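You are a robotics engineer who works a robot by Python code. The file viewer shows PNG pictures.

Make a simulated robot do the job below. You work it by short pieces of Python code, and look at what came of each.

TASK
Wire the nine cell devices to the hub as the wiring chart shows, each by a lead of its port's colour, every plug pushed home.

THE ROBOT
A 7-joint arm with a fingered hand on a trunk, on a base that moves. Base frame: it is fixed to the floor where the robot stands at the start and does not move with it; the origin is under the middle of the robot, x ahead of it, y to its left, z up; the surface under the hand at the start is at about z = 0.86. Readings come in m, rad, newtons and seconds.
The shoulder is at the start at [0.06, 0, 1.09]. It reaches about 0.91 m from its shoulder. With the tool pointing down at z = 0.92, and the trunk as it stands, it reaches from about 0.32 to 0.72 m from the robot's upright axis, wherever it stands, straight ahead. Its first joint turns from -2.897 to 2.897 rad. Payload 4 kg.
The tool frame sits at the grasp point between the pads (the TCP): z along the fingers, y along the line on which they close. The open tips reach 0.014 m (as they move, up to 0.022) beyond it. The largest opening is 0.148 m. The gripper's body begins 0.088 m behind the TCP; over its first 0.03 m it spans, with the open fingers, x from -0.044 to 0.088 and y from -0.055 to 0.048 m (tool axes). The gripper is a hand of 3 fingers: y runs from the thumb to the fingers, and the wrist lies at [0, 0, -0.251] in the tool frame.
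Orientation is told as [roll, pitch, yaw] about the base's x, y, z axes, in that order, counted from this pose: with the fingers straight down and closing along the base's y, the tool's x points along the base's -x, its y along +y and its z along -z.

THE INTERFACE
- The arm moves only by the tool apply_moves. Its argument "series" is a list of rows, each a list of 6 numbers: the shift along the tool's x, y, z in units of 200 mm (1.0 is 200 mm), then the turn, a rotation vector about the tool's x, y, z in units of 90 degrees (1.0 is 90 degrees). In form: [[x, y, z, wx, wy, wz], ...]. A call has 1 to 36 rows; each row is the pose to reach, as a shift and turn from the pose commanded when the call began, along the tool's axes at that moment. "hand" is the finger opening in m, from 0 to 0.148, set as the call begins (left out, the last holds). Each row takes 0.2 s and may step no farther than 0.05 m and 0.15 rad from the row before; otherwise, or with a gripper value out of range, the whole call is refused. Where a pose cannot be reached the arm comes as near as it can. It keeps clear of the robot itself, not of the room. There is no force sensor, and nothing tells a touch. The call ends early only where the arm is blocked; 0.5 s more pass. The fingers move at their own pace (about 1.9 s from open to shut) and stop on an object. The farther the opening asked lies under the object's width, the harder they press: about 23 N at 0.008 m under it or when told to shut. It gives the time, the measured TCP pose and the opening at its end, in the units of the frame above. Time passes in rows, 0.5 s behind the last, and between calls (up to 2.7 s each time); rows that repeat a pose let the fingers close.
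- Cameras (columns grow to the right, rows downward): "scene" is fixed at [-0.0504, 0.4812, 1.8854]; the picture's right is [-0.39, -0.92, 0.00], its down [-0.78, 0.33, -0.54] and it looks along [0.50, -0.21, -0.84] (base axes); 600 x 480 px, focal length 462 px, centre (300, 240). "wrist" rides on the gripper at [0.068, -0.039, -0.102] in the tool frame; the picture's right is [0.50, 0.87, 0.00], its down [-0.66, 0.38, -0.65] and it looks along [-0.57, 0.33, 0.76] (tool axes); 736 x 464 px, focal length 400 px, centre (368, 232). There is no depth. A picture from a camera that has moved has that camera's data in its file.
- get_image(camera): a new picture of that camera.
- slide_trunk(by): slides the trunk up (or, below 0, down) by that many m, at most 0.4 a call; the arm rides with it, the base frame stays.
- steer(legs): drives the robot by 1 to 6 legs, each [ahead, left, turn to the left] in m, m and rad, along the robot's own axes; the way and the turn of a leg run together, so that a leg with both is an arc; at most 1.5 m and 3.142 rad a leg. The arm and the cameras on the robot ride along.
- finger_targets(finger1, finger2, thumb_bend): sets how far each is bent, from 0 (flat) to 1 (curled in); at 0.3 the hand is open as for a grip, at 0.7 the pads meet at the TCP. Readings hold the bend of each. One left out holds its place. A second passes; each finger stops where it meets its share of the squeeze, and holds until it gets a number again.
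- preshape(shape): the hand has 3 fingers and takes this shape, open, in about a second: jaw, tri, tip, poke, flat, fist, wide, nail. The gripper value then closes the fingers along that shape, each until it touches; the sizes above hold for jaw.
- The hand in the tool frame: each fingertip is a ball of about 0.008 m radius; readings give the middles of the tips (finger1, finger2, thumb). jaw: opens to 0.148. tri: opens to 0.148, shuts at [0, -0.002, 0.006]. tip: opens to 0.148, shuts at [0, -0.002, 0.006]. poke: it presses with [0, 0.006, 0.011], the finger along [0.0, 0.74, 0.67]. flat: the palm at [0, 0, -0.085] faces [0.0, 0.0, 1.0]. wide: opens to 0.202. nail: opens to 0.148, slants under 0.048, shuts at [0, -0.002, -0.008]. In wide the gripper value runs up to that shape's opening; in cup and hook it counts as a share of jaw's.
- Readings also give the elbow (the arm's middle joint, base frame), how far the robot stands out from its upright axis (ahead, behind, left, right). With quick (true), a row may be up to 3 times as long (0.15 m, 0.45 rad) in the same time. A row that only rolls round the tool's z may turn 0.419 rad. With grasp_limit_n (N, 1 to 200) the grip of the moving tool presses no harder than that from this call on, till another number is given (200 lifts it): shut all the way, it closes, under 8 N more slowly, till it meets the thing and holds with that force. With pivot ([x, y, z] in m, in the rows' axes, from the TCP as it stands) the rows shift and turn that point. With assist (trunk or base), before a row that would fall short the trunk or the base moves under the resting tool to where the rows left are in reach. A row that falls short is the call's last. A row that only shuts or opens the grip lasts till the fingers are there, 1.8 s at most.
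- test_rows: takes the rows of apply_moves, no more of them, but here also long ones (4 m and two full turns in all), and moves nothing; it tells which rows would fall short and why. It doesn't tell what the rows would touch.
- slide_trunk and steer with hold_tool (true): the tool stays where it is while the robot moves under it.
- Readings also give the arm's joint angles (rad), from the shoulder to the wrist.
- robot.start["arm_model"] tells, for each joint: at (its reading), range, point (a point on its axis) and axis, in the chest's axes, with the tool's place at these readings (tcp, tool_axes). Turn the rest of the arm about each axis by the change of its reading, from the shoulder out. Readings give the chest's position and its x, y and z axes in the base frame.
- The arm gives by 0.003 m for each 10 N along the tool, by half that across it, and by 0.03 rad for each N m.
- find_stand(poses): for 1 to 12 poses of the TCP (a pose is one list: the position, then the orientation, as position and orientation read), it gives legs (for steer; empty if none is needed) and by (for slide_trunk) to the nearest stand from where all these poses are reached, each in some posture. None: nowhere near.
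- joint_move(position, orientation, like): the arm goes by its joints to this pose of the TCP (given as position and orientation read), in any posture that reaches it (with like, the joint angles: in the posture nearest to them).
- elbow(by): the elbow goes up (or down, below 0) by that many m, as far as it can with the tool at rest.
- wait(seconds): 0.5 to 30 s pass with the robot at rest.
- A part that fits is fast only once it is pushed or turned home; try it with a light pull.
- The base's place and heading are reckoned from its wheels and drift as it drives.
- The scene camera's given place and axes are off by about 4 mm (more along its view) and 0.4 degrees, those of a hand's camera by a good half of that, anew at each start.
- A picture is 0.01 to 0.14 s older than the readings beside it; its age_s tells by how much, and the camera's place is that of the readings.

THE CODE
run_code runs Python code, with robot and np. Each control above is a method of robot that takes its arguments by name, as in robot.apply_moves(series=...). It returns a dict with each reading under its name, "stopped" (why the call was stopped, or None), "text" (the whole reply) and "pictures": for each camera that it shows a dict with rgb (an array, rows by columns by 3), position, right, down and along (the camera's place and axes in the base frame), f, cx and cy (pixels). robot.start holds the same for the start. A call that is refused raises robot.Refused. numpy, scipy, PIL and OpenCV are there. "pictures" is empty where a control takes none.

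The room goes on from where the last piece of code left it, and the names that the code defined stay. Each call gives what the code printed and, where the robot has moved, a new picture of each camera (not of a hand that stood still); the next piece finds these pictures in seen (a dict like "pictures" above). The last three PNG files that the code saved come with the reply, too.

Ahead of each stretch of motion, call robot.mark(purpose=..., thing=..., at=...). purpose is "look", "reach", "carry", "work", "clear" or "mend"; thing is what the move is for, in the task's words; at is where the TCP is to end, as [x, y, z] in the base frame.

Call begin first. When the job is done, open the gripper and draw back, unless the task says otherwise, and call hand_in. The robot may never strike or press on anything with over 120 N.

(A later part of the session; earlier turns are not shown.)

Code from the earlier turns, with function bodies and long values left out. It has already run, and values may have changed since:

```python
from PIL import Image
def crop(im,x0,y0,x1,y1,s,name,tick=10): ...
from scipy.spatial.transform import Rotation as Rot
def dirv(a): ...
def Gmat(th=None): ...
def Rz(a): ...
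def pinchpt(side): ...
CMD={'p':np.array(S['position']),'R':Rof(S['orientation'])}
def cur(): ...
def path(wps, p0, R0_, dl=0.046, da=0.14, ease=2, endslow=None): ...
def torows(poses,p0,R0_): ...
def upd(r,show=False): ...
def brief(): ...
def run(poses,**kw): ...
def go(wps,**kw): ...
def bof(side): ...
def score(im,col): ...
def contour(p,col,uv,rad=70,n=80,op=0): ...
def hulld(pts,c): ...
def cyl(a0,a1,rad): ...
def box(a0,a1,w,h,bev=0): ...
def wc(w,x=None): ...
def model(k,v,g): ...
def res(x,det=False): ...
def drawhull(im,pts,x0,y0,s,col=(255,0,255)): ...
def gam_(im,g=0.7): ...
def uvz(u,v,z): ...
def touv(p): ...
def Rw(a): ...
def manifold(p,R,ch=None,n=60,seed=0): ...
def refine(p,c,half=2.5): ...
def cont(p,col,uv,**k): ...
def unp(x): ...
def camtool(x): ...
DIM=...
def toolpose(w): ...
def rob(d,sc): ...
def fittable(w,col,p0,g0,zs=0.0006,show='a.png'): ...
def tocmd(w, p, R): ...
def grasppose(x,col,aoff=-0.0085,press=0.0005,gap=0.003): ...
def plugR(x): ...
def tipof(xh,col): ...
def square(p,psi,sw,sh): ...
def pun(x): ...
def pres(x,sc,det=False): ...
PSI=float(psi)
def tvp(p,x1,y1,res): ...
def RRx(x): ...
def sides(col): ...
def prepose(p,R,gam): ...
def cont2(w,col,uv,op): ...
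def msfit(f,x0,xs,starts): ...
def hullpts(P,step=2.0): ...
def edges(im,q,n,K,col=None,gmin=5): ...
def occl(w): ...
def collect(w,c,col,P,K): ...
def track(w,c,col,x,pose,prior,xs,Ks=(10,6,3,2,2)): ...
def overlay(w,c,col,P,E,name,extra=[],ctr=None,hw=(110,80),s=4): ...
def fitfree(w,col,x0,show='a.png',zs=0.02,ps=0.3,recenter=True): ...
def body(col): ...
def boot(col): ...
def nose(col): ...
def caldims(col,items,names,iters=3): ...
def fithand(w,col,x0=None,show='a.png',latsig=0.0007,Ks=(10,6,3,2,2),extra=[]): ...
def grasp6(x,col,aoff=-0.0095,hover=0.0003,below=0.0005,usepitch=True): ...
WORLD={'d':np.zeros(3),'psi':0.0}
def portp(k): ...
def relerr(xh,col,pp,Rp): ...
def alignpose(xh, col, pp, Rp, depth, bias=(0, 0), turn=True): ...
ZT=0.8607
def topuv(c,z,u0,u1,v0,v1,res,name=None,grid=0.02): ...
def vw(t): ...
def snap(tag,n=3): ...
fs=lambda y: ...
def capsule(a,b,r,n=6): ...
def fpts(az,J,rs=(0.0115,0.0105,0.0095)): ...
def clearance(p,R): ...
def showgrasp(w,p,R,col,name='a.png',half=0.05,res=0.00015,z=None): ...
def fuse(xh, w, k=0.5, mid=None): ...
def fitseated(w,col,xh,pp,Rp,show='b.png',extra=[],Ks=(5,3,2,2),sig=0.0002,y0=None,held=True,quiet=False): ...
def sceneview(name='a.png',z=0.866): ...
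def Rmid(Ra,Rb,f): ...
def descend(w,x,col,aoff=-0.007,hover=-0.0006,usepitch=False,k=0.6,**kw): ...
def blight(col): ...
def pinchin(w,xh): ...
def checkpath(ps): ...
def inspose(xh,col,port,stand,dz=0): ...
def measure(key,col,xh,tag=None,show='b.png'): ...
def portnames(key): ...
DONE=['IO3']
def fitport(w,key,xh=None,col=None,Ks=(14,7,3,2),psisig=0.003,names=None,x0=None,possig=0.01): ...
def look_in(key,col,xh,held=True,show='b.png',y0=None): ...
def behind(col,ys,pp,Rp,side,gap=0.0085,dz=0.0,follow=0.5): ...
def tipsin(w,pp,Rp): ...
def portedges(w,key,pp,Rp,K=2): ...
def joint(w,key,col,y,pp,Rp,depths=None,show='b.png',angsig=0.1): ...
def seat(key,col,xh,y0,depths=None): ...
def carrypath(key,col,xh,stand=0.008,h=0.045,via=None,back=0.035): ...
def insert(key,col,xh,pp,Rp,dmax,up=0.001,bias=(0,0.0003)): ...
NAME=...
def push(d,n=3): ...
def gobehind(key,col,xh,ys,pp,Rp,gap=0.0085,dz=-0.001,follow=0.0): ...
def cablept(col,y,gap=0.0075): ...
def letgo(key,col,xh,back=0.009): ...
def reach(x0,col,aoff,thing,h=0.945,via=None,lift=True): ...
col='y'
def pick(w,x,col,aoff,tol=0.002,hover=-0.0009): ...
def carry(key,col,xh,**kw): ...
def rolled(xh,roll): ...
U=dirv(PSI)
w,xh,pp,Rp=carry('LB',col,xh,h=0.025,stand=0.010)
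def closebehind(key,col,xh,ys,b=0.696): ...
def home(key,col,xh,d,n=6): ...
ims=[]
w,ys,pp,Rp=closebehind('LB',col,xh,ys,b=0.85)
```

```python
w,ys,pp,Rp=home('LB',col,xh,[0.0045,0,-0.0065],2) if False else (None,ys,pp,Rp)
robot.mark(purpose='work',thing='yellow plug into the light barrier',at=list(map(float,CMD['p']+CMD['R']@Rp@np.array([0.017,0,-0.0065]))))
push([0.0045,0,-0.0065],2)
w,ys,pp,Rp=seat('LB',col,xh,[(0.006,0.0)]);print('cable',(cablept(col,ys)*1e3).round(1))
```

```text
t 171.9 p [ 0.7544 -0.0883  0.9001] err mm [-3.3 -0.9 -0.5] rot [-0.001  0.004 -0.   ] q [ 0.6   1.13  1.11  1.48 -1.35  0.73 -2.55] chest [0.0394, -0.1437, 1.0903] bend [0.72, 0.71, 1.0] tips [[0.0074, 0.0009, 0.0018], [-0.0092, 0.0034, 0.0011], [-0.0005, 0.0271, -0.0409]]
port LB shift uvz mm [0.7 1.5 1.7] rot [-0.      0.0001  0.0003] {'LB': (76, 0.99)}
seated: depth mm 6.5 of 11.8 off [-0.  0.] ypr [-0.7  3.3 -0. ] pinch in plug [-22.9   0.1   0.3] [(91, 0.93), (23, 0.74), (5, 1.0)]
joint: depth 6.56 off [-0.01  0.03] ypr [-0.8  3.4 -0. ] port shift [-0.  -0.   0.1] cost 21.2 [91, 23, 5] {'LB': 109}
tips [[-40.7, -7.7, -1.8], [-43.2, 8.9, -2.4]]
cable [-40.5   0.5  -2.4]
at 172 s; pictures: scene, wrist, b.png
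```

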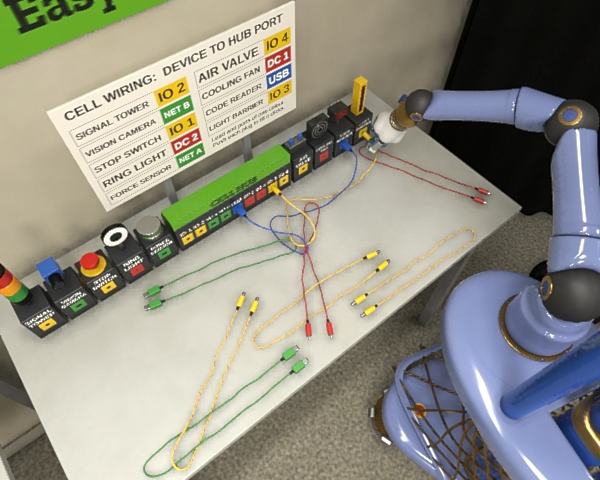

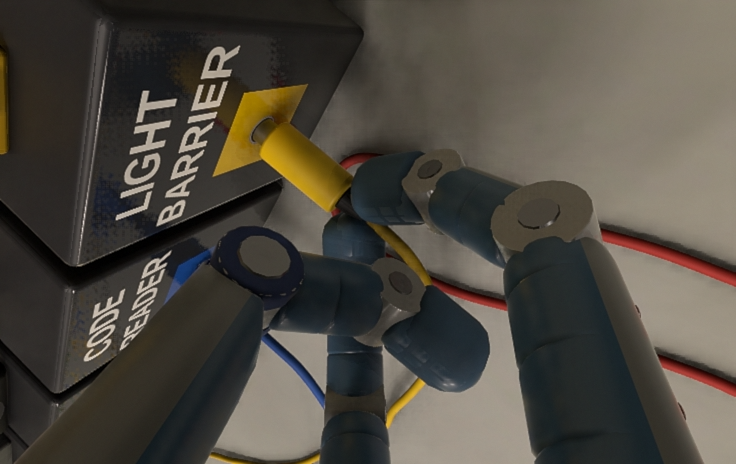

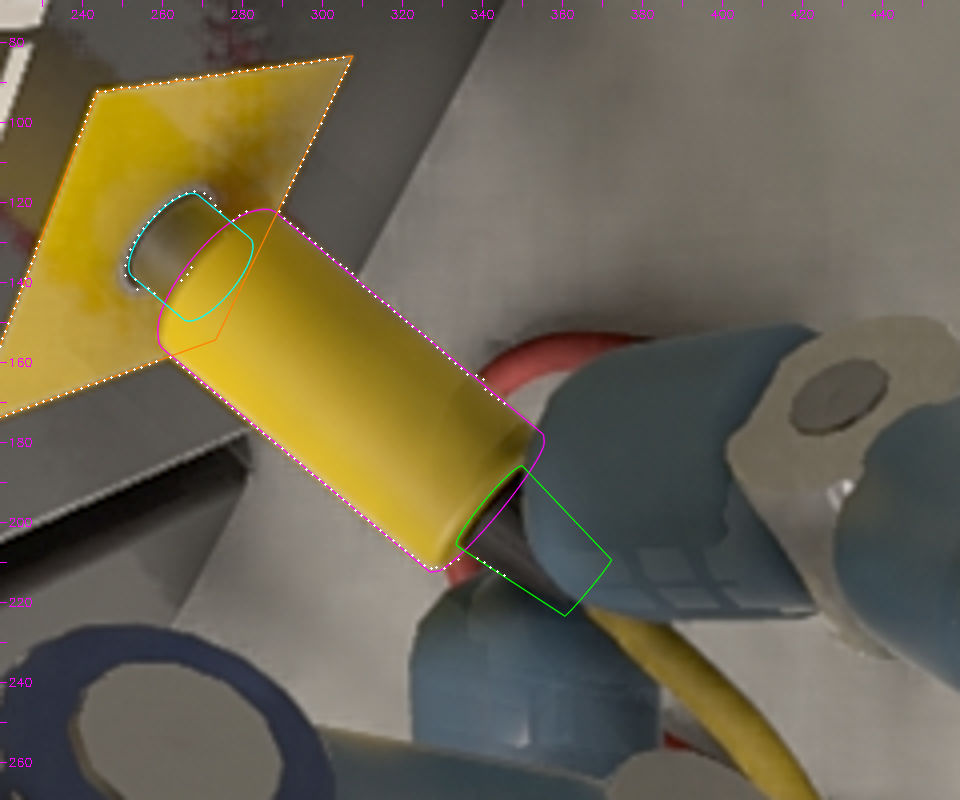

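```python
w,ys,pp,Rp=home('LB',col,xh,[0.011,-0.0003,0.003],5)
```

```text
t 173.1 p [ 0.7627 -0.0856  0.9049] err mm [-5.6 -0.8  1.2] rot [-0.001  0.006 -0.001] q [ 0.57  1.14  1.11  1.43 -1.33  0.75 -2.59] chest [0.0389, -0.1439, 1.0903] bend [0.71, 0.7, 1.0] tips [[0.0074, 0.004, 0.0008], [-0.0088, 0.0058, 0.001], [-0.0005, 0.0271, -0.0409]]
port LB shift uvz mm [0.6 1.1 0.3] rot [-0.     -0.0001  0.0003] {'LB': (66, 0.97)}
seated: depth mm 7.3 of 11.8 off [0. 0.] ypr [-0.3  1.7  0. ] pinch in plug [-16.9   0.    1.6] [(69, 0.96), (16, 0.56), 0]
joint: depth 10.29 off [0.03 0.05] ypr [0.2 1.3 0. ] port shift [ 0.1  0.2 -0.2] cost 12.5 [72, 12, 0] {'LB': 93}
tips [[-34.7, -8.0, 1.3], [-36.2, 8.2, 0.2]]
cable [-36.8  -0.1  -0.8]
at 173 s; pictures: scene, wrist, b.png
```

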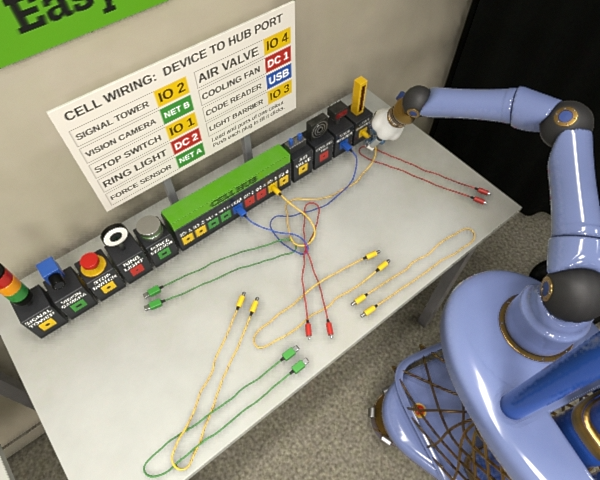

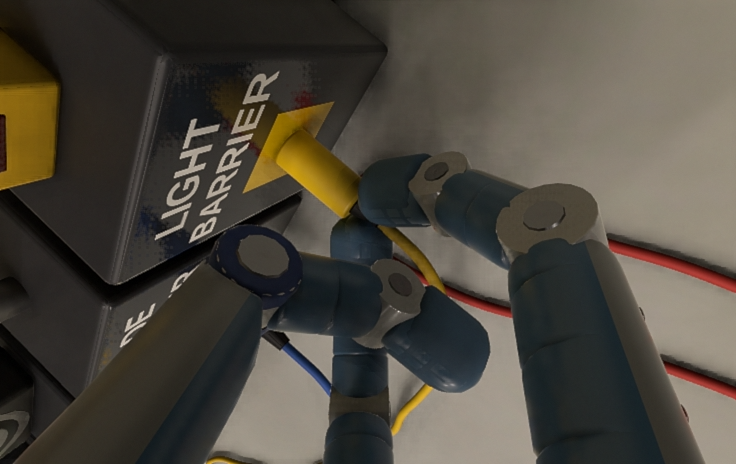

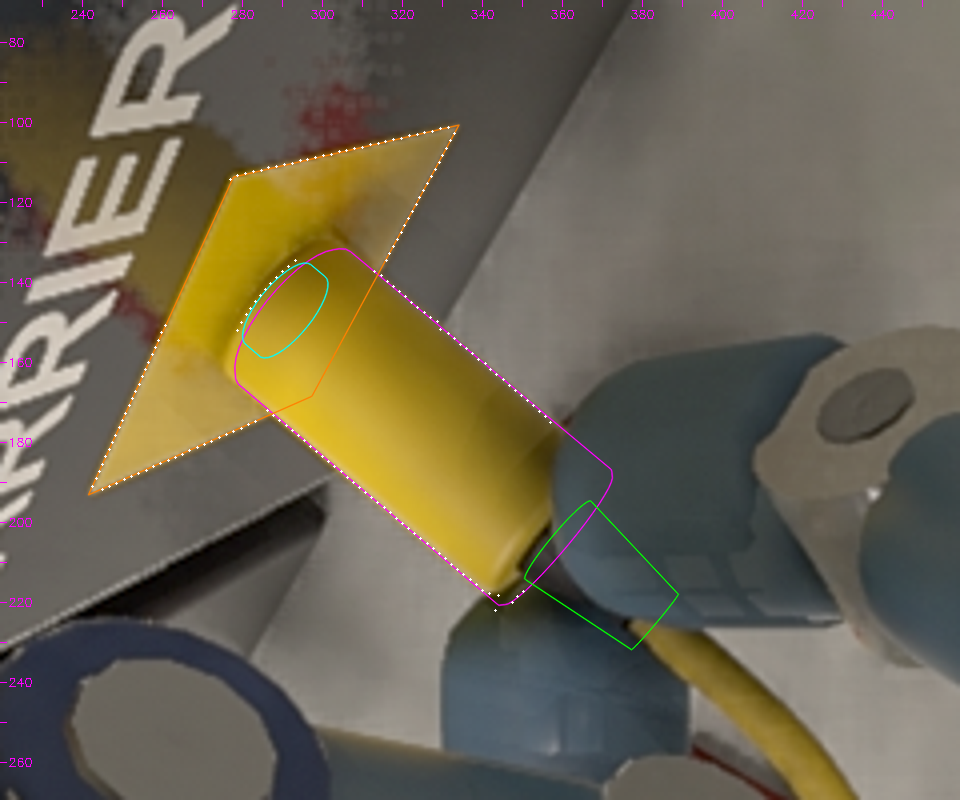

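```python
z=joint(w,'LB','y',np.r_[0.0116,0,0,0,0.02,0],pp,Rp,[0.0105,0.011,0.0115,0.012])
```

```text
joint: depth 11.58 off [0.04 0.03] ypr [-0.9  2.9 -0. ] port shift [-0.1 -0.1  0.1] cost 6.1 [70, 0, 0] {'LB': 93}
  d 10.5 cost 11.6 [-1.1  3.3 -0. ] [-0.1 -0.1  0.1]
  d 11.0 cost 10.1 [-1.   3.1 -0. ] [-0.  -0.   0.1]
  d 11.5 cost 6.4 [-0.8  2.7 -0. ] [-0. -0.  0.]
  d 12.0 cost 8.9 [-1.2  3.4 -0. ] [-0.1 -0.1  0.2]
at 173 s; pictures: b.png
```

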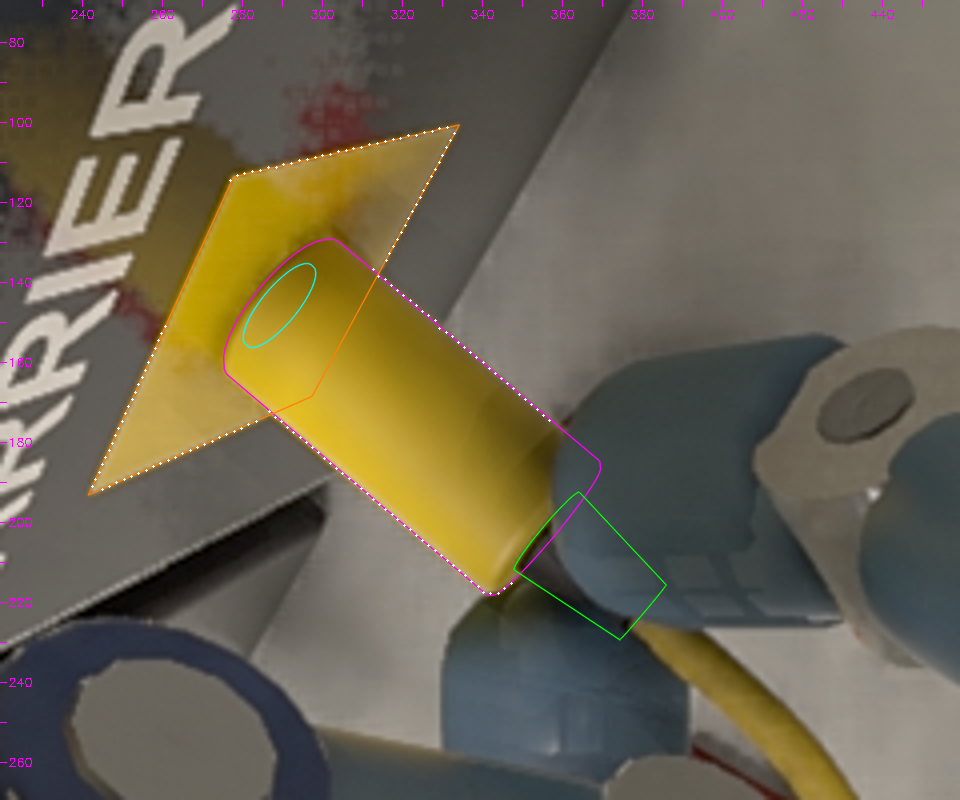

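```python
def letgo(key,col,xh,back=0.008,dz=0.0,dy=0):
    robot.mark(purpose='clear',thing='plug in '+NAME[key],at=list(map(float,CMD['p']+CMD['R']@Rp@[-back,dy,dz])))
    push([-back,dy,dz],2)
    b=0.622
    upd(robot.finger_targets(finger1=b,finger2=b));brief()
    return seat(key,col,xh,[(DIM[col]['nl']-0.0003,0.0)])
w,ys,pp,Rp=letgo('LB',col,xh,0.008,0.0005)
sc=sceneview('c.png')
```

```text
t 173.8 p [ 0.7605 -0.086   0.9035] err mm [-0.1  0.9 -0.6] rot [-0.001  0.002 -0.002] q [ 0.58  1.13  1.11  1.46 -1.34  0.74 -2.57] chest [0.0392, -0.143, 1.0898] bend [0.72, 0.71, 1.0] tips [[0.009, 0.0, 0.0015], [-0.0094, 0.0026, -0.0003], [-0.0005, 0.0271, -0.0409]]
t 174.9 p [ 0.7606 -0.086   0.9033] err mm [-0.   0.9 -0.8] rot [0.001 0.    0.001] q [ 0.58  1.13  1.11  1.45 -1.34  0.74 -2.57] chest [0.0391, -0.143, 1.0898] bend [0.62, 0.62, 1.0] tips [[0.0198, 0.0117, 0.0058], [-0.0203, 0.0109, 0.0057], [-0.0004, 0.0293, -0.0386]]
port LB shift uvz mm [1.5 0.2 1. ] rot [-0.      0.0001  0.    ] {'LB': (68, 1.0)}
seated: depth mm 11.9 of 11.8 off [0. 0.] ypr [-0.3 -0.6 -0. ] pinch in plug [-27.4  -0.6  -7.2] [(80, 0.91), 0, (37, 0.57)]
joint: depth 11.91 off [0.08 0.06] ypr [ 0.1 -0.5 -0. ] port shift [-0.1 -0.   0.2] cost 15.4 [79, 0, 36] {'LB': 100}
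tips [[-41.5, -20.4, -7.3], [-40.9, 19.7, -6.7]]
at 175 s; pictures: scene, wrist, b.png, c.png
```

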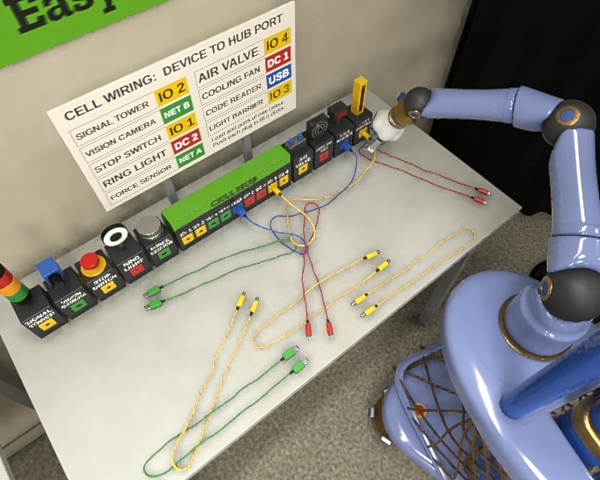

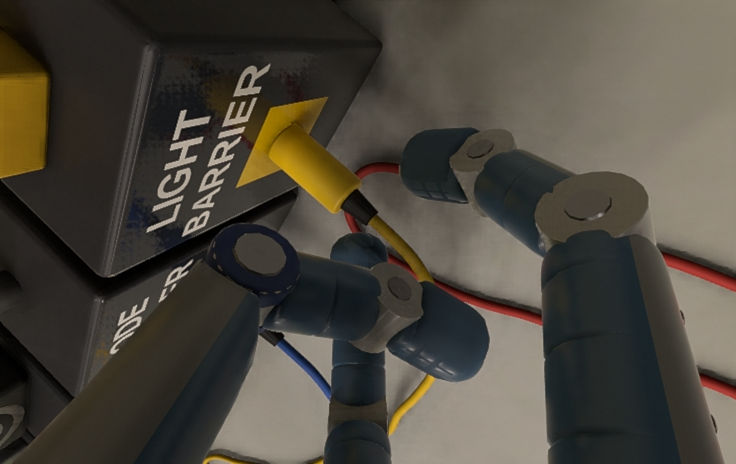

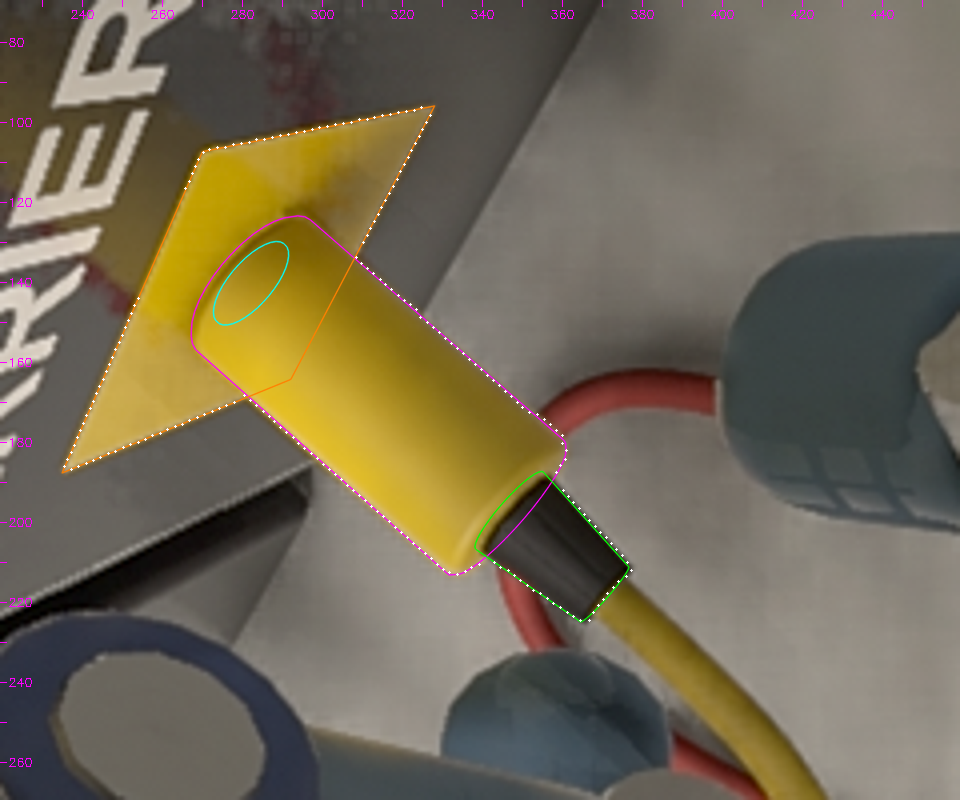

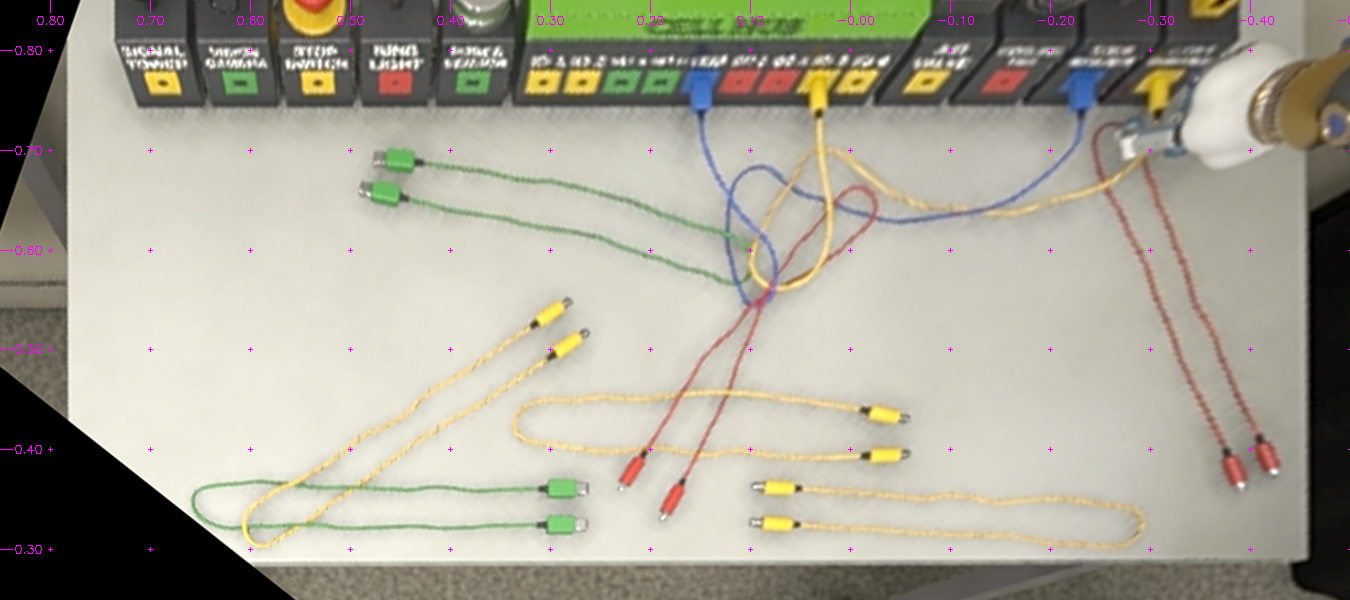

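```python
DONE.append('LB')
col='r';x0=np.r_[0.4649,-0.2692,ZT+0.0068,-2.484,0,0]
w,x=reach(x0,col,-0.009,'first plug of the right red lead')
```

```text
rows 23 min clearance 30.2 every row is in reach
t 179.7 p [ 0.4871 -0.2479  0.9082] err mm [-2.4  2.3  0.8] rot [-0.004  0.001 -0.002] q [ 0.56  0.8   0.7   1.7  -0.76  1.4  -0.18] chest [0.0386, -0.1422, 1.0898] bend [0.62, 0.62, 1.0] tips [[0.0198, 0.0117, 0.0058], [-0.0197, 0.0124, 0.0057], [-0.0004, 0.0293, -0.0386]]
plug r [ 0.4624 -0.27    0.8677] above rest mm 0.3 yaw -2.486 pitch,roll deg [-0. -0.] [(90, 0.96), (17, 0.65), (26, 0.81)]
at 180 s; pictures: scene, wrist, a.png, b.png
```

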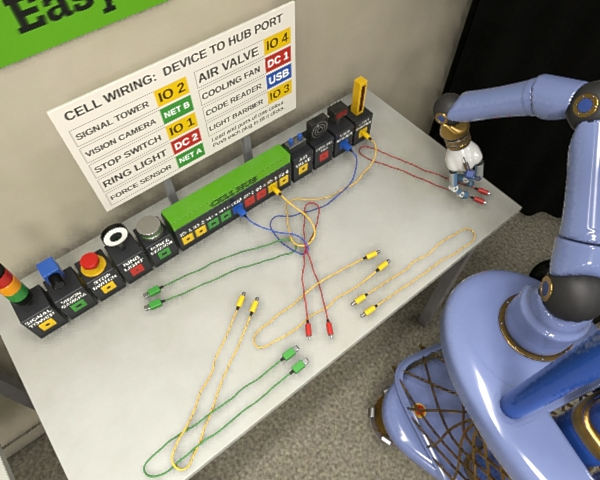

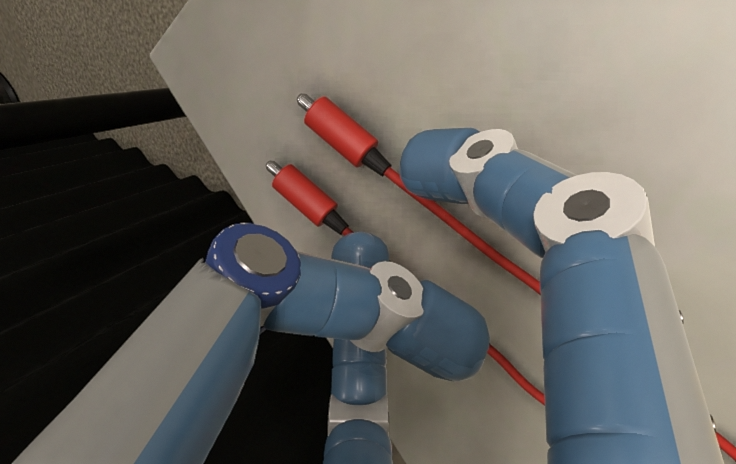

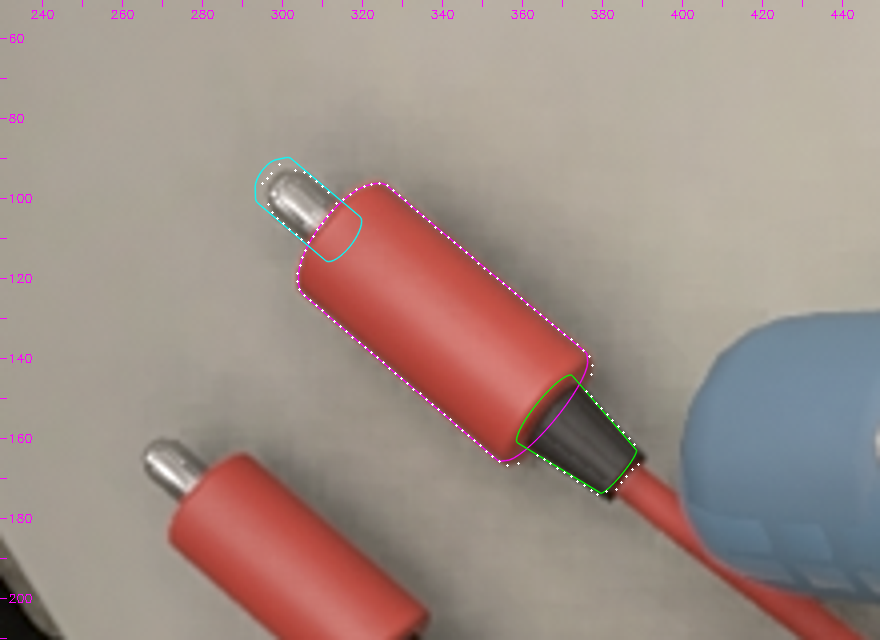

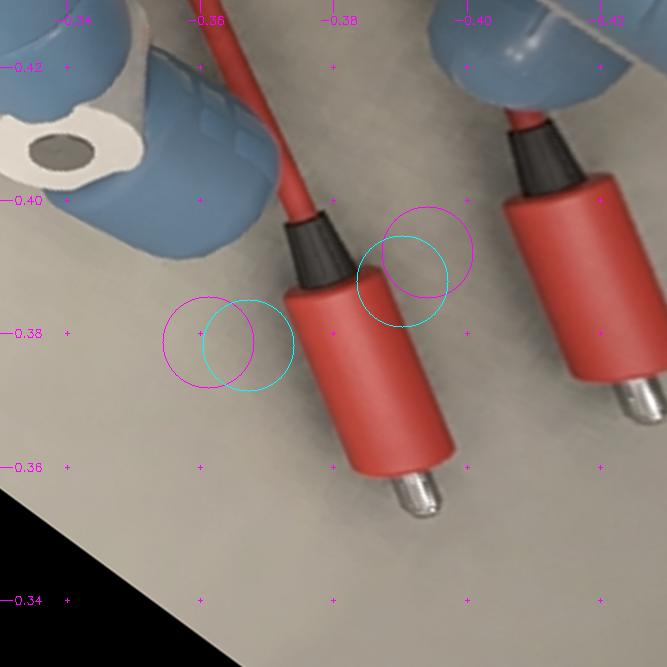

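```python
DIM['r'].update(nl=0.009,nw=0.0052,nh=0.0052,L=0.0275,W=0.0137,H=0.0137)
xr2=fitfree(w,'r',np.r_[0.4866-0.002,-0.2974,ZT+0.0068,-2.484,0,0],zs=0.001,ps=0.02,show=None)
caldims('r',[(w,x),(w,xr2)],['L','W','nl','nw','bv','bL','r0','r1'])
DIM['r']['nh']=DIM['r']['nw']
xr2=fitfree(w,'r',xr2,zs=0.001,ps=0.02,show='b.png')
x=fitfree(w,'r',x,zs=0.001,ps=0.02)
```

```text
plug r [ 0.4843 -0.2983  0.8671] above rest mm -0.5 yaw -2.486 pitch,roll deg [-0.1 -0. ] [(75, 1.0), (18, 0.78), (13, 0.92)]
plug r [ 0.4627 -0.2701  0.8672] above rest mm -0.3 yaw -2.485 pitch,roll deg [-0. -0.] [(92, 1.0), (19, 0.79), (27, 0.93)]
plug r [ 0.4843 -0.2981  0.8673] above rest mm -0.3 yaw -2.488 pitch,roll deg [-0. -0.] [(75, 1.0), (18, 0.72), (13, 0.92)]
{'L': 0.0276, 'W': 0.01349, 'H': 0.01349, 'nl': 0.00801, 'bv': 0.0004, 'nw': 0.00528, 'nh': 0.0052, 'bL': 0.00945, 'r0': 0.00402, 'r1': 0.0029} [np.float64(0.0), np.float64(-0.0)]
plug r [ 0.4843 -0.298   0.8674] above rest mm -0.1 yaw -2.488 pitch,roll deg [ 0. -0.] [(75, 1.0), (16, 0.88), (13, 0.92)]
plug r [ 0.4626 -0.27    0.8675] above rest mm 0.1 yaw -2.486 pitch,roll deg [0. 0.] [(93, 1.0), (18, 0.89), (27, 0.85)]
at 180 s; pictures: b.png, a.png
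```

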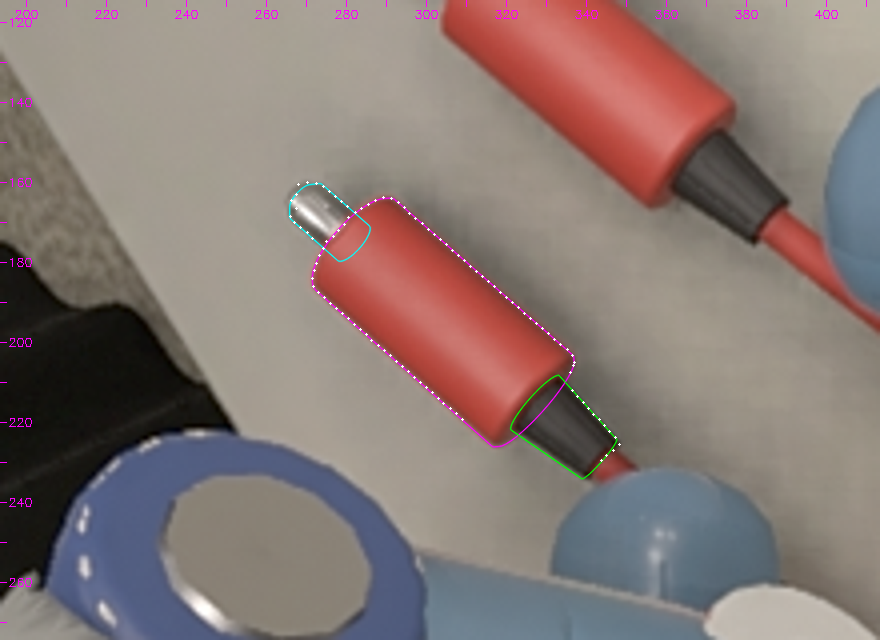

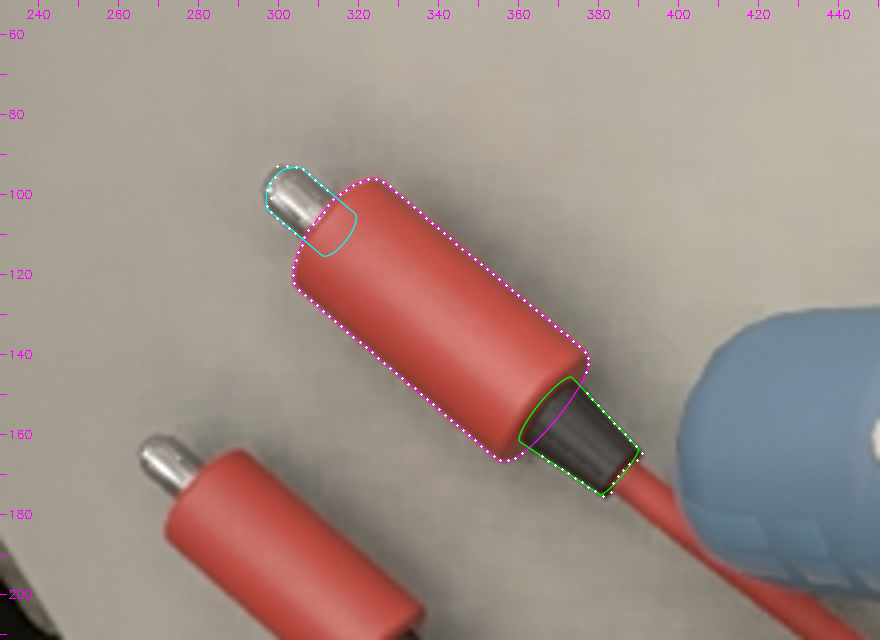

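```python
def nose(col):
    d=DIM[col];a,b=d['nw'],d['nh'];f=d['L']/2;e=f+d['nl'];bv=d.get('nb',0.0008)
    return np.r_[cyl(f,e-bv,a/2),cyl(e-bv*0.3,e-bv*0.3,a/2-bv*0.3)[:36],cyl(e,e,a/2-bv)[:36]] if col in'yr' else np.r_[box(f,e-bv,a,b),box(e-bv,e,a-2*bv,b-2*bv)]
DIM['r'].update(nl=0.0089,nb=0.002)
caldims('r',[(w,x),(w,xr2)],['nl','nw','nb']);DIM['r']['nh']=DIM['r']['nw']
def nearside(col): return DIM[col]['W']/2+0.008+(0.0012 if col in'yr' else 0.0018)
def grasp7(x,col,aoff,press=0.001):
    s=nearside(col);R=Rz(x[3])@Gmat().T;p=x[:3]+aoff*dirv(x[3])-R@pinchpt(s)
    p[2]=ZT+0.008-press-(R@pinchpt(s))[2];return p,R
def descend7(w,x,col,aoff=-0.0105,press=0.001,k=0.6):
    p,R=grasp7(x,col,aoff,press);tp,tR=toolpose(w);d=(w['cp']-tp)*k;p=p+d
    go([(p-0.003*dirv(x[3])+[0,0,0.015],R),(p,R)],dl=0.02,ease=1,endslow=3)
    q=snap('at');x0=np.r_[cur()[1].T@(x[:3]-cur()[0]),0,0,0]
    return q,fithand(q,col,x0,latsig=0.003,show='a.png')
b=bof(nearside(col));print(b)
upd(robot.finger_targets(finger1=b,finger2=b));brief()
w=snap('pre');x=fitfree(w,'r',x,zs=0.001,ps=0.02,show=None)
q,xh=descend7(w,x,col)
```

```text
plug r [ 0.4626 -0.27    0.8675] above rest mm 0.0 yaw -2.486 pitch,roll deg [-0.  0.] [(93, 1.0), (19, 0.74), (27, 0.85)]
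plug r [ 0.4843 -0.298   0.8674] above rest mm -0.0 yaw -2.488 pitch,roll deg [-0. -0.] [(75, 1.0), (16, 0.81), (13, 0.92)]
{'L': 0.0276, 'W': 0.01349, 'H': 0.01349, 'nl': 0.00835, 'bv': 0.0004, 'nw': 0.00529, 'nh': 0.00528, 'bL': 0.00945, 'r0': 0.00402, 'r1': 0.0029, 'nb': 0.00155} [np.float64(0.0), np.float64(-0.0)]
0.6437197298450185
t 180.7 p [ 0.4874 -0.2476  0.9083] err mm [-2.1  2.6  0.9] rot [-0.006 -0.     0.002] q [ 0.56  0.8   0.71  1.7  -0.76  1.4  -0.18] chest [0.0387, -0.1421, 1.0898] bend [0.64, 0.64, 1.0] tips [[0.017, 0.0105, 0.0062], [-0.0161, 0.0102, 0.0058], [-0.0004, 0.0293, -0.0386]]
plug r [ 0.4628 -0.2698  0.8676] above rest mm 0.1 yaw -2.486 pitch,roll deg [0. 0.] [(93, 1.0), (18, 0.83), (19, 0.89)]
t 182.1 p [ 0.4681 -0.2653  0.8788] err mm [-1.   2.5  1.3] rot [-0.003 -0.002  0.003] q [ 0.59  0.81  0.67  1.78 -0.8   1.31 -0.17] chest [0.0386, -0.1419, 1.0899] bend [0.65, 0.65, 1.0] tips [[0.017, 0.0075, 0.0049], [-0.0157, 0.0077, 0.0049], [-0.0004, 0.0293, -0.0386]]
hand: centre(G) mm [  5.6   0.3 -10.6] ypr [ 0.1 -0.2 -0. ] pinch in plug mm [-9.7 -1.   2.5] half gap 16.4 tip(G) [ 27.7   0.4 -10.7] [(88, 1.0), (24, 0.96), (37, 0.76)]
at 182 s; pictures: scene, wrist, a.png
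```

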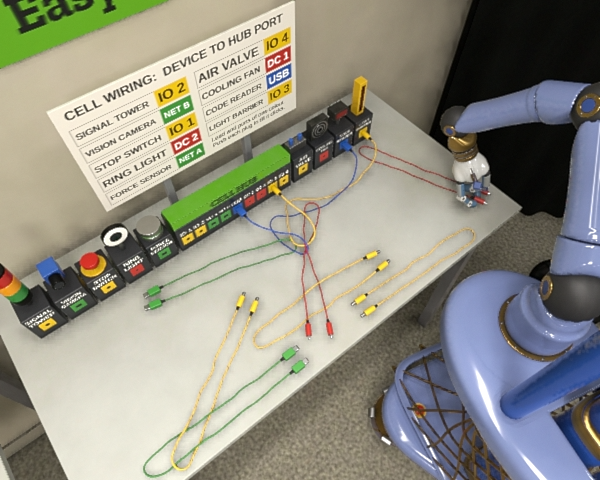

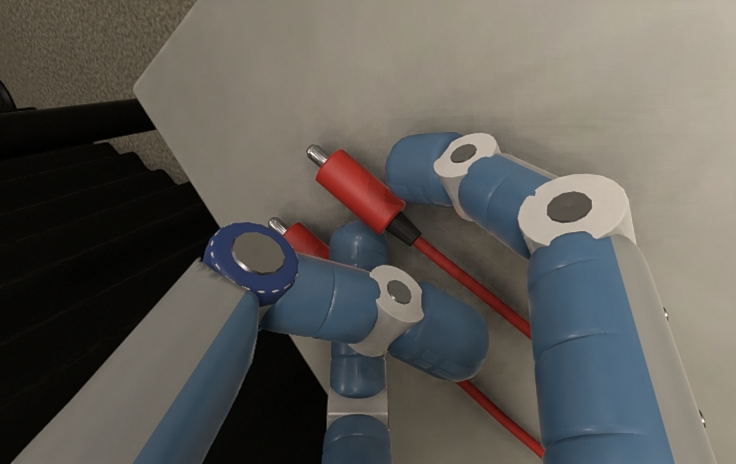

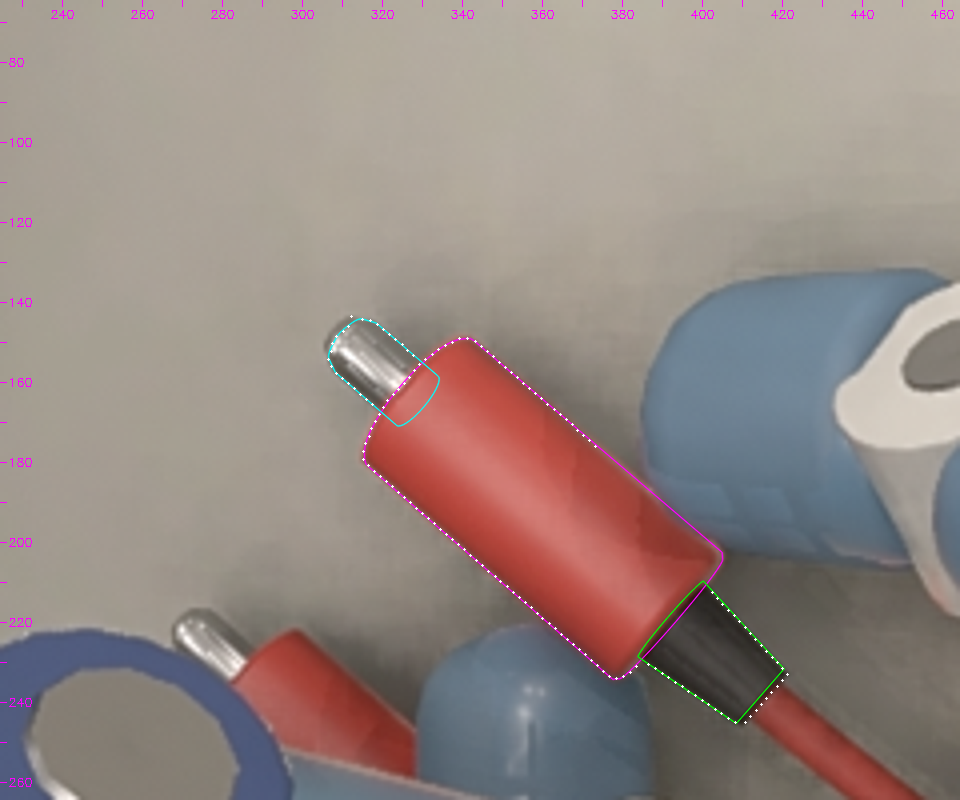

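```python
DIM['r'].update(nl=0.0088,nb=0.002)
upd(robot.finger_targets(finger1=0.85,finger2=0.85));brief();q=snap('firm');xh=fithand(q,col,None,latsig=0.003)
```

```text
t 183.1 p [ 0.4686 -0.2667  0.8767] err mm [-0.5  1.1 -0.8] rot [-0.003 -0.002  0.002] q [ 0.59  0.81  0.67  1.79 -0.8   1.31 -0.17] chest [0.0387, -0.1421, 1.0898] bend [0.68, 0.67, 1.0] tips [[0.0115, 0.0049, 0.0045], [-0.0134, 0.0068, 0.004], [0.0005, 0.0281, -0.0401]]
hand: centre(G) mm [ 6.2 -0.5 -8. ] ypr [-0.5  3.  -0. ] pinch in plug mm [-9.   1.4  1.9] half gap 12.4 tip(G) [28.7 -0.7 -6.8] [(83, 1.0), (26, 0.88), (22, 0.64)]
at 183 s; pictures: scene, wrist, a.png
```

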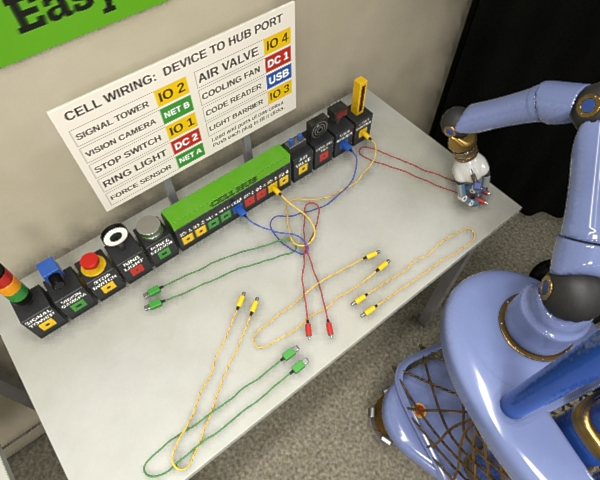

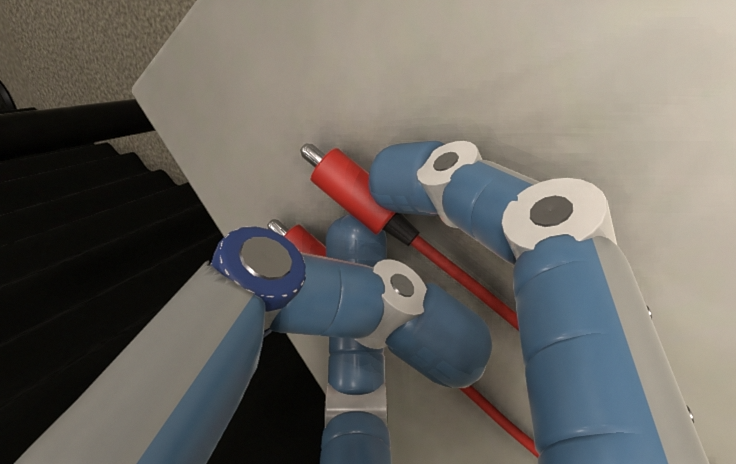

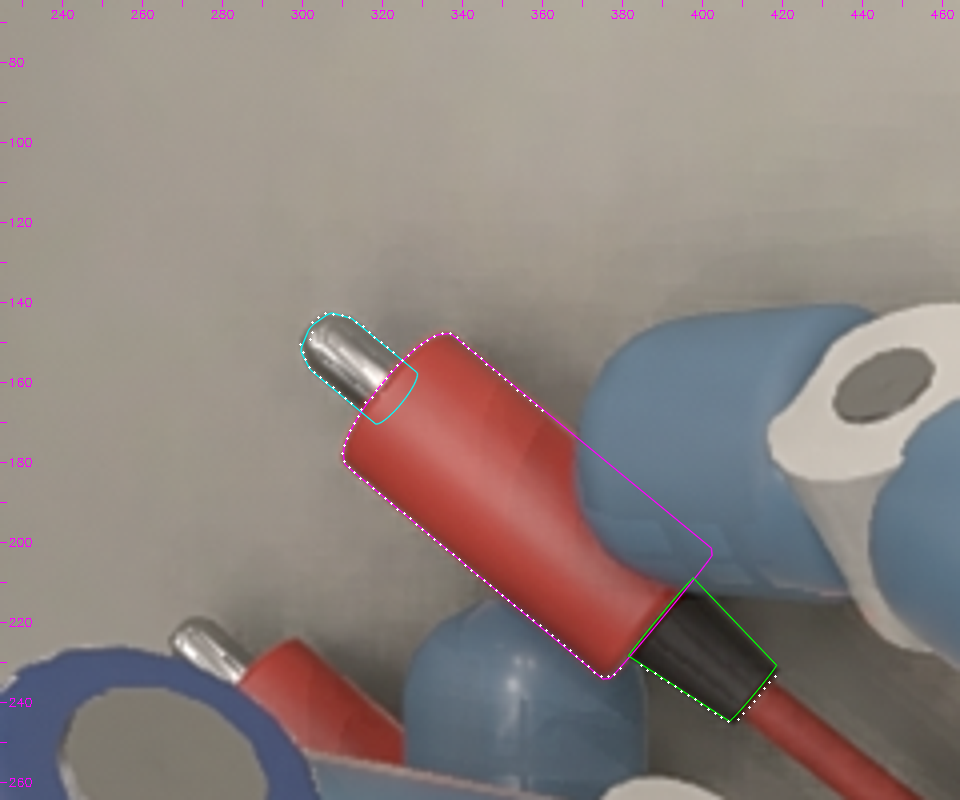

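```python
def carrypath(key,col,xh,stand=0.008,h=0.045,via=None,back=0.035,da=0.14,dl=0.046,f=0.6):
    P,R=inspose(xh,col,portp(key),stand);U=dirv(PSI+WORLD['psi']);p0,R0=CMD['p'],CMD['R']
    w1=(p0+[0,0,0.022],Rmid(R0,R,0.03))
    wa=(P-back*U+[0,0,0.014],Rmid(R0,R,0.98))
    mids=via or [((p0+wa[0])/2,f)]
    ws=[w1]+[(np.r_[m[:2],P[2]+h-0.012 if len(m)<3 or via is None else m[2]],Rmid(R0,R,f)) for m,f in mids]+[wa,(P,R)]
    return path(ws,p0,R0,endslow=3,da=da,dl=dl),P
def checkpath(ps,**kw):
    m=min(min(clearance(p,R).values()) for p,R in ps);t=robot.test_rows(series=torows(ps[:36],CMD['p'],CMD['R']))['text'].split('\n')[0]
    print('rows',len(ps),'min clearance',m,t);return m>3 and t.startswith('every')
def carry(key,col,xh,**kw):
    ps,P=carrypath(key,col,xh,**kw)
    if checkpath(ps):
        robot.mark(purpose='carry',thing={'y':'yellow','r':'red','g':'green','b':'blue'}[col]+' plug to '+NAME[key],at=list(map(float,P)))
        run(ps,**({'quick':True} if kw.get('da',0)>0.145 or kw.get('dl',0)>0.048 else {}));return measure(key,col,xh)
    return None,xh,None,None
w,xh,pp,Rp=carry('CF',col,xh,h=0.05,da=0.2,dl=0.046,stand=0.009)
```

```text
rows 17 min clearance 23.3 every row is in reach
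t 187.0 p [0.7161 0.0577 0.9083] err mm [-1.   1.4  1.2] rot [-0.005  0.004 -0.007] q [ 0.31  1.1   1.11  1.47 -1.4   0.88 -2.26] chest [0.0387, -0.142, 1.0895] bend [0.68, 0.68, 1.0] tips [[0.0115, 0.0049, 0.0045], [-0.0134, 0.0068, 0.004], [0.0005, 0.0281, -0.0401]]
hand: centre(G) mm [ 6.2 -0.6 -8.2] ypr [-0.7  2.3 -0. ] pinch in plug mm [-9.1  1.5  2. ] half gap 12.4 tip(G) [28.8 -0.9 -7.3] [(83, 0.99), (26, 1.0), (22, 0.68)]
port CF shift uvz mm [1.1 1.7 2.1] rot [ 0.     -0.0001  0.0003] {'CF': (91, 1.0)}
tip from socket (in, left, up) mm [-10.63  -0.28  -1.77] ypr [-0.6 -0.9 -0.3]
at 187 s; pictures: scene, wrist, b.png
```

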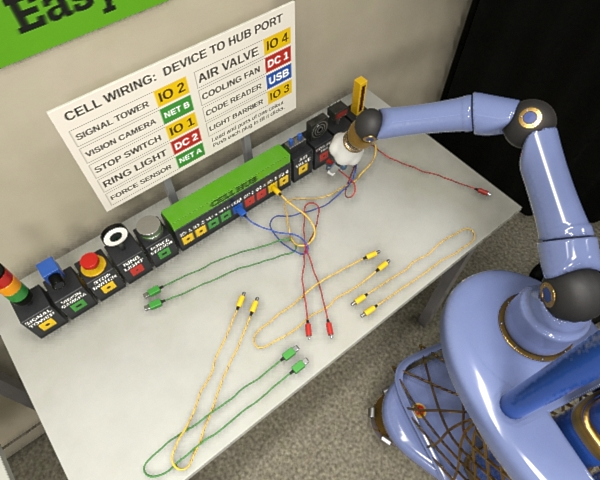

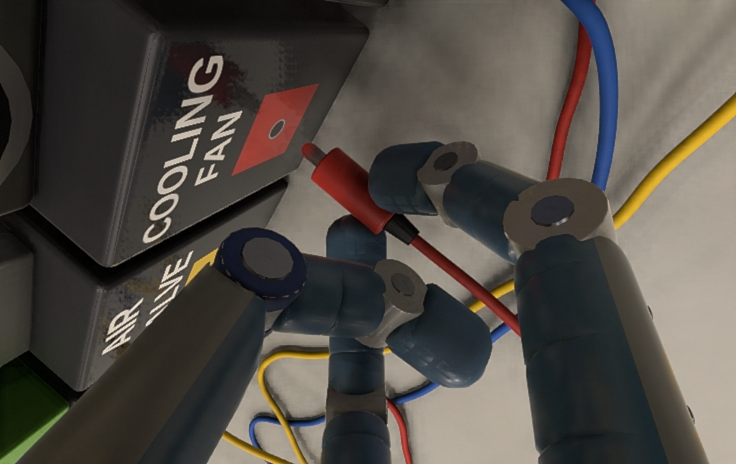

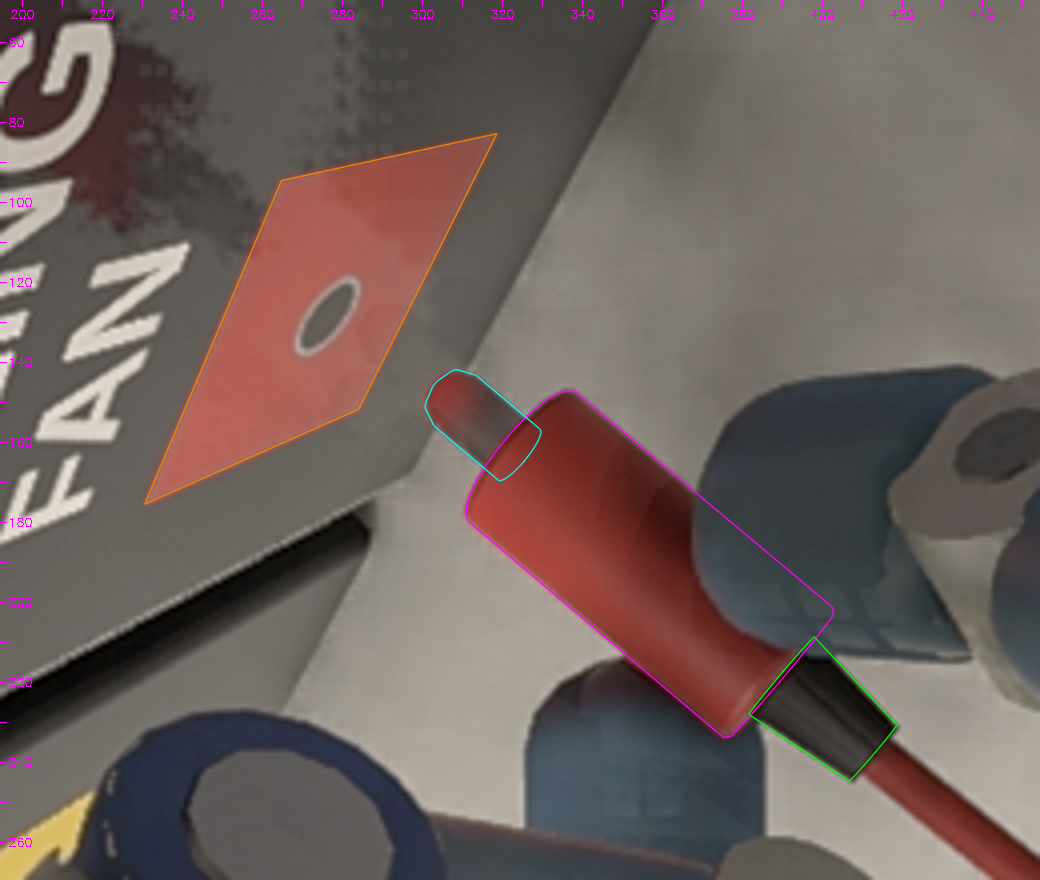

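```python
def insert(key,col,xh,pp,Rp,dmax,up=0.0005,bias=(0,0.0)):
    ds=[-0.005,-0.0015,0.001,0.0035]+([0.0035+(dmax-0.0035)/2] if dmax>0.0065 else [])+[dmax]
    ps=[alignpose(xh,col,pp,Rp,d,bias=(bias[0],bias[1]+up*max(0,d-0.002)/(dmax-0.002))) for d in ds]
    a=Rot.from_matrix(CMD['R'].T@ps[0][1]).magnitude()
    if a>0.12: ps=path([ps[0]],CMD['p'],CMD['R'],ease=0)+ps[1:]
    print('clearance',clearance(*ps[-1]))
    if not checkpath(ps): raise RuntimeError('path')
    robot.mark(purpose='work',thing='plug into '+NAME[key],at=list(map(float,ps[-1][0])))
    run(ps)
insert('CF',col,xh,pp,Rp,0.0095)
w,ys,pp,Rp=seat('CF',col,xh,[(0.003,0.0),(0.005,0.0)])
```

```text
clearance {'f1': 12.9, 'f2': 13.5, 'th': 4.0, 'cam': 53.2, 'palm': 51.7}
rows 6 min clearance 4.0 every row is in reach
t 188.4 p [0.7344 0.0623 0.9098] err mm [-2.   0.7  0.8] rot [-0.001  0.002 -0.011] q [ 0.28  1.13  1.1   1.39 -1.39  0.87 -2.32] chest [0.0383, -0.1421, 1.0895] bend [0.68, 0.68, 1.0] tips [[0.0107, 0.007, 0.0035], [-0.0111, 0.0067, 0.0044], [0.0005, 0.0281, -0.0401]]
port CF shift uvz mm [0.3 1.4 1.1] rot [-0.      0.0001 -0.0001] {'CF': (85, 0.99)}
seated: depth mm 2.1 of 8.8 off [-0. -0.] ypr [ 2.1 11.3 -0. ] pinch in plug [-2.7  0.4  6.8] [(72, 0.78), (26, 0.81), (13, 0.92)]
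joint: depth 2.09 off [-0.07 -0.04] ypr [ 1.9 11.3 -0. ] port shift [-0.  -0.1  0. ] cost 31.8 [71, 26, 13] {'CF': 122}
tips [[-24.4, -11.4, 2.4], [-23.9, 10.4, 1.8]]
at 189 s; pictures: scene, wrist, b.png
```

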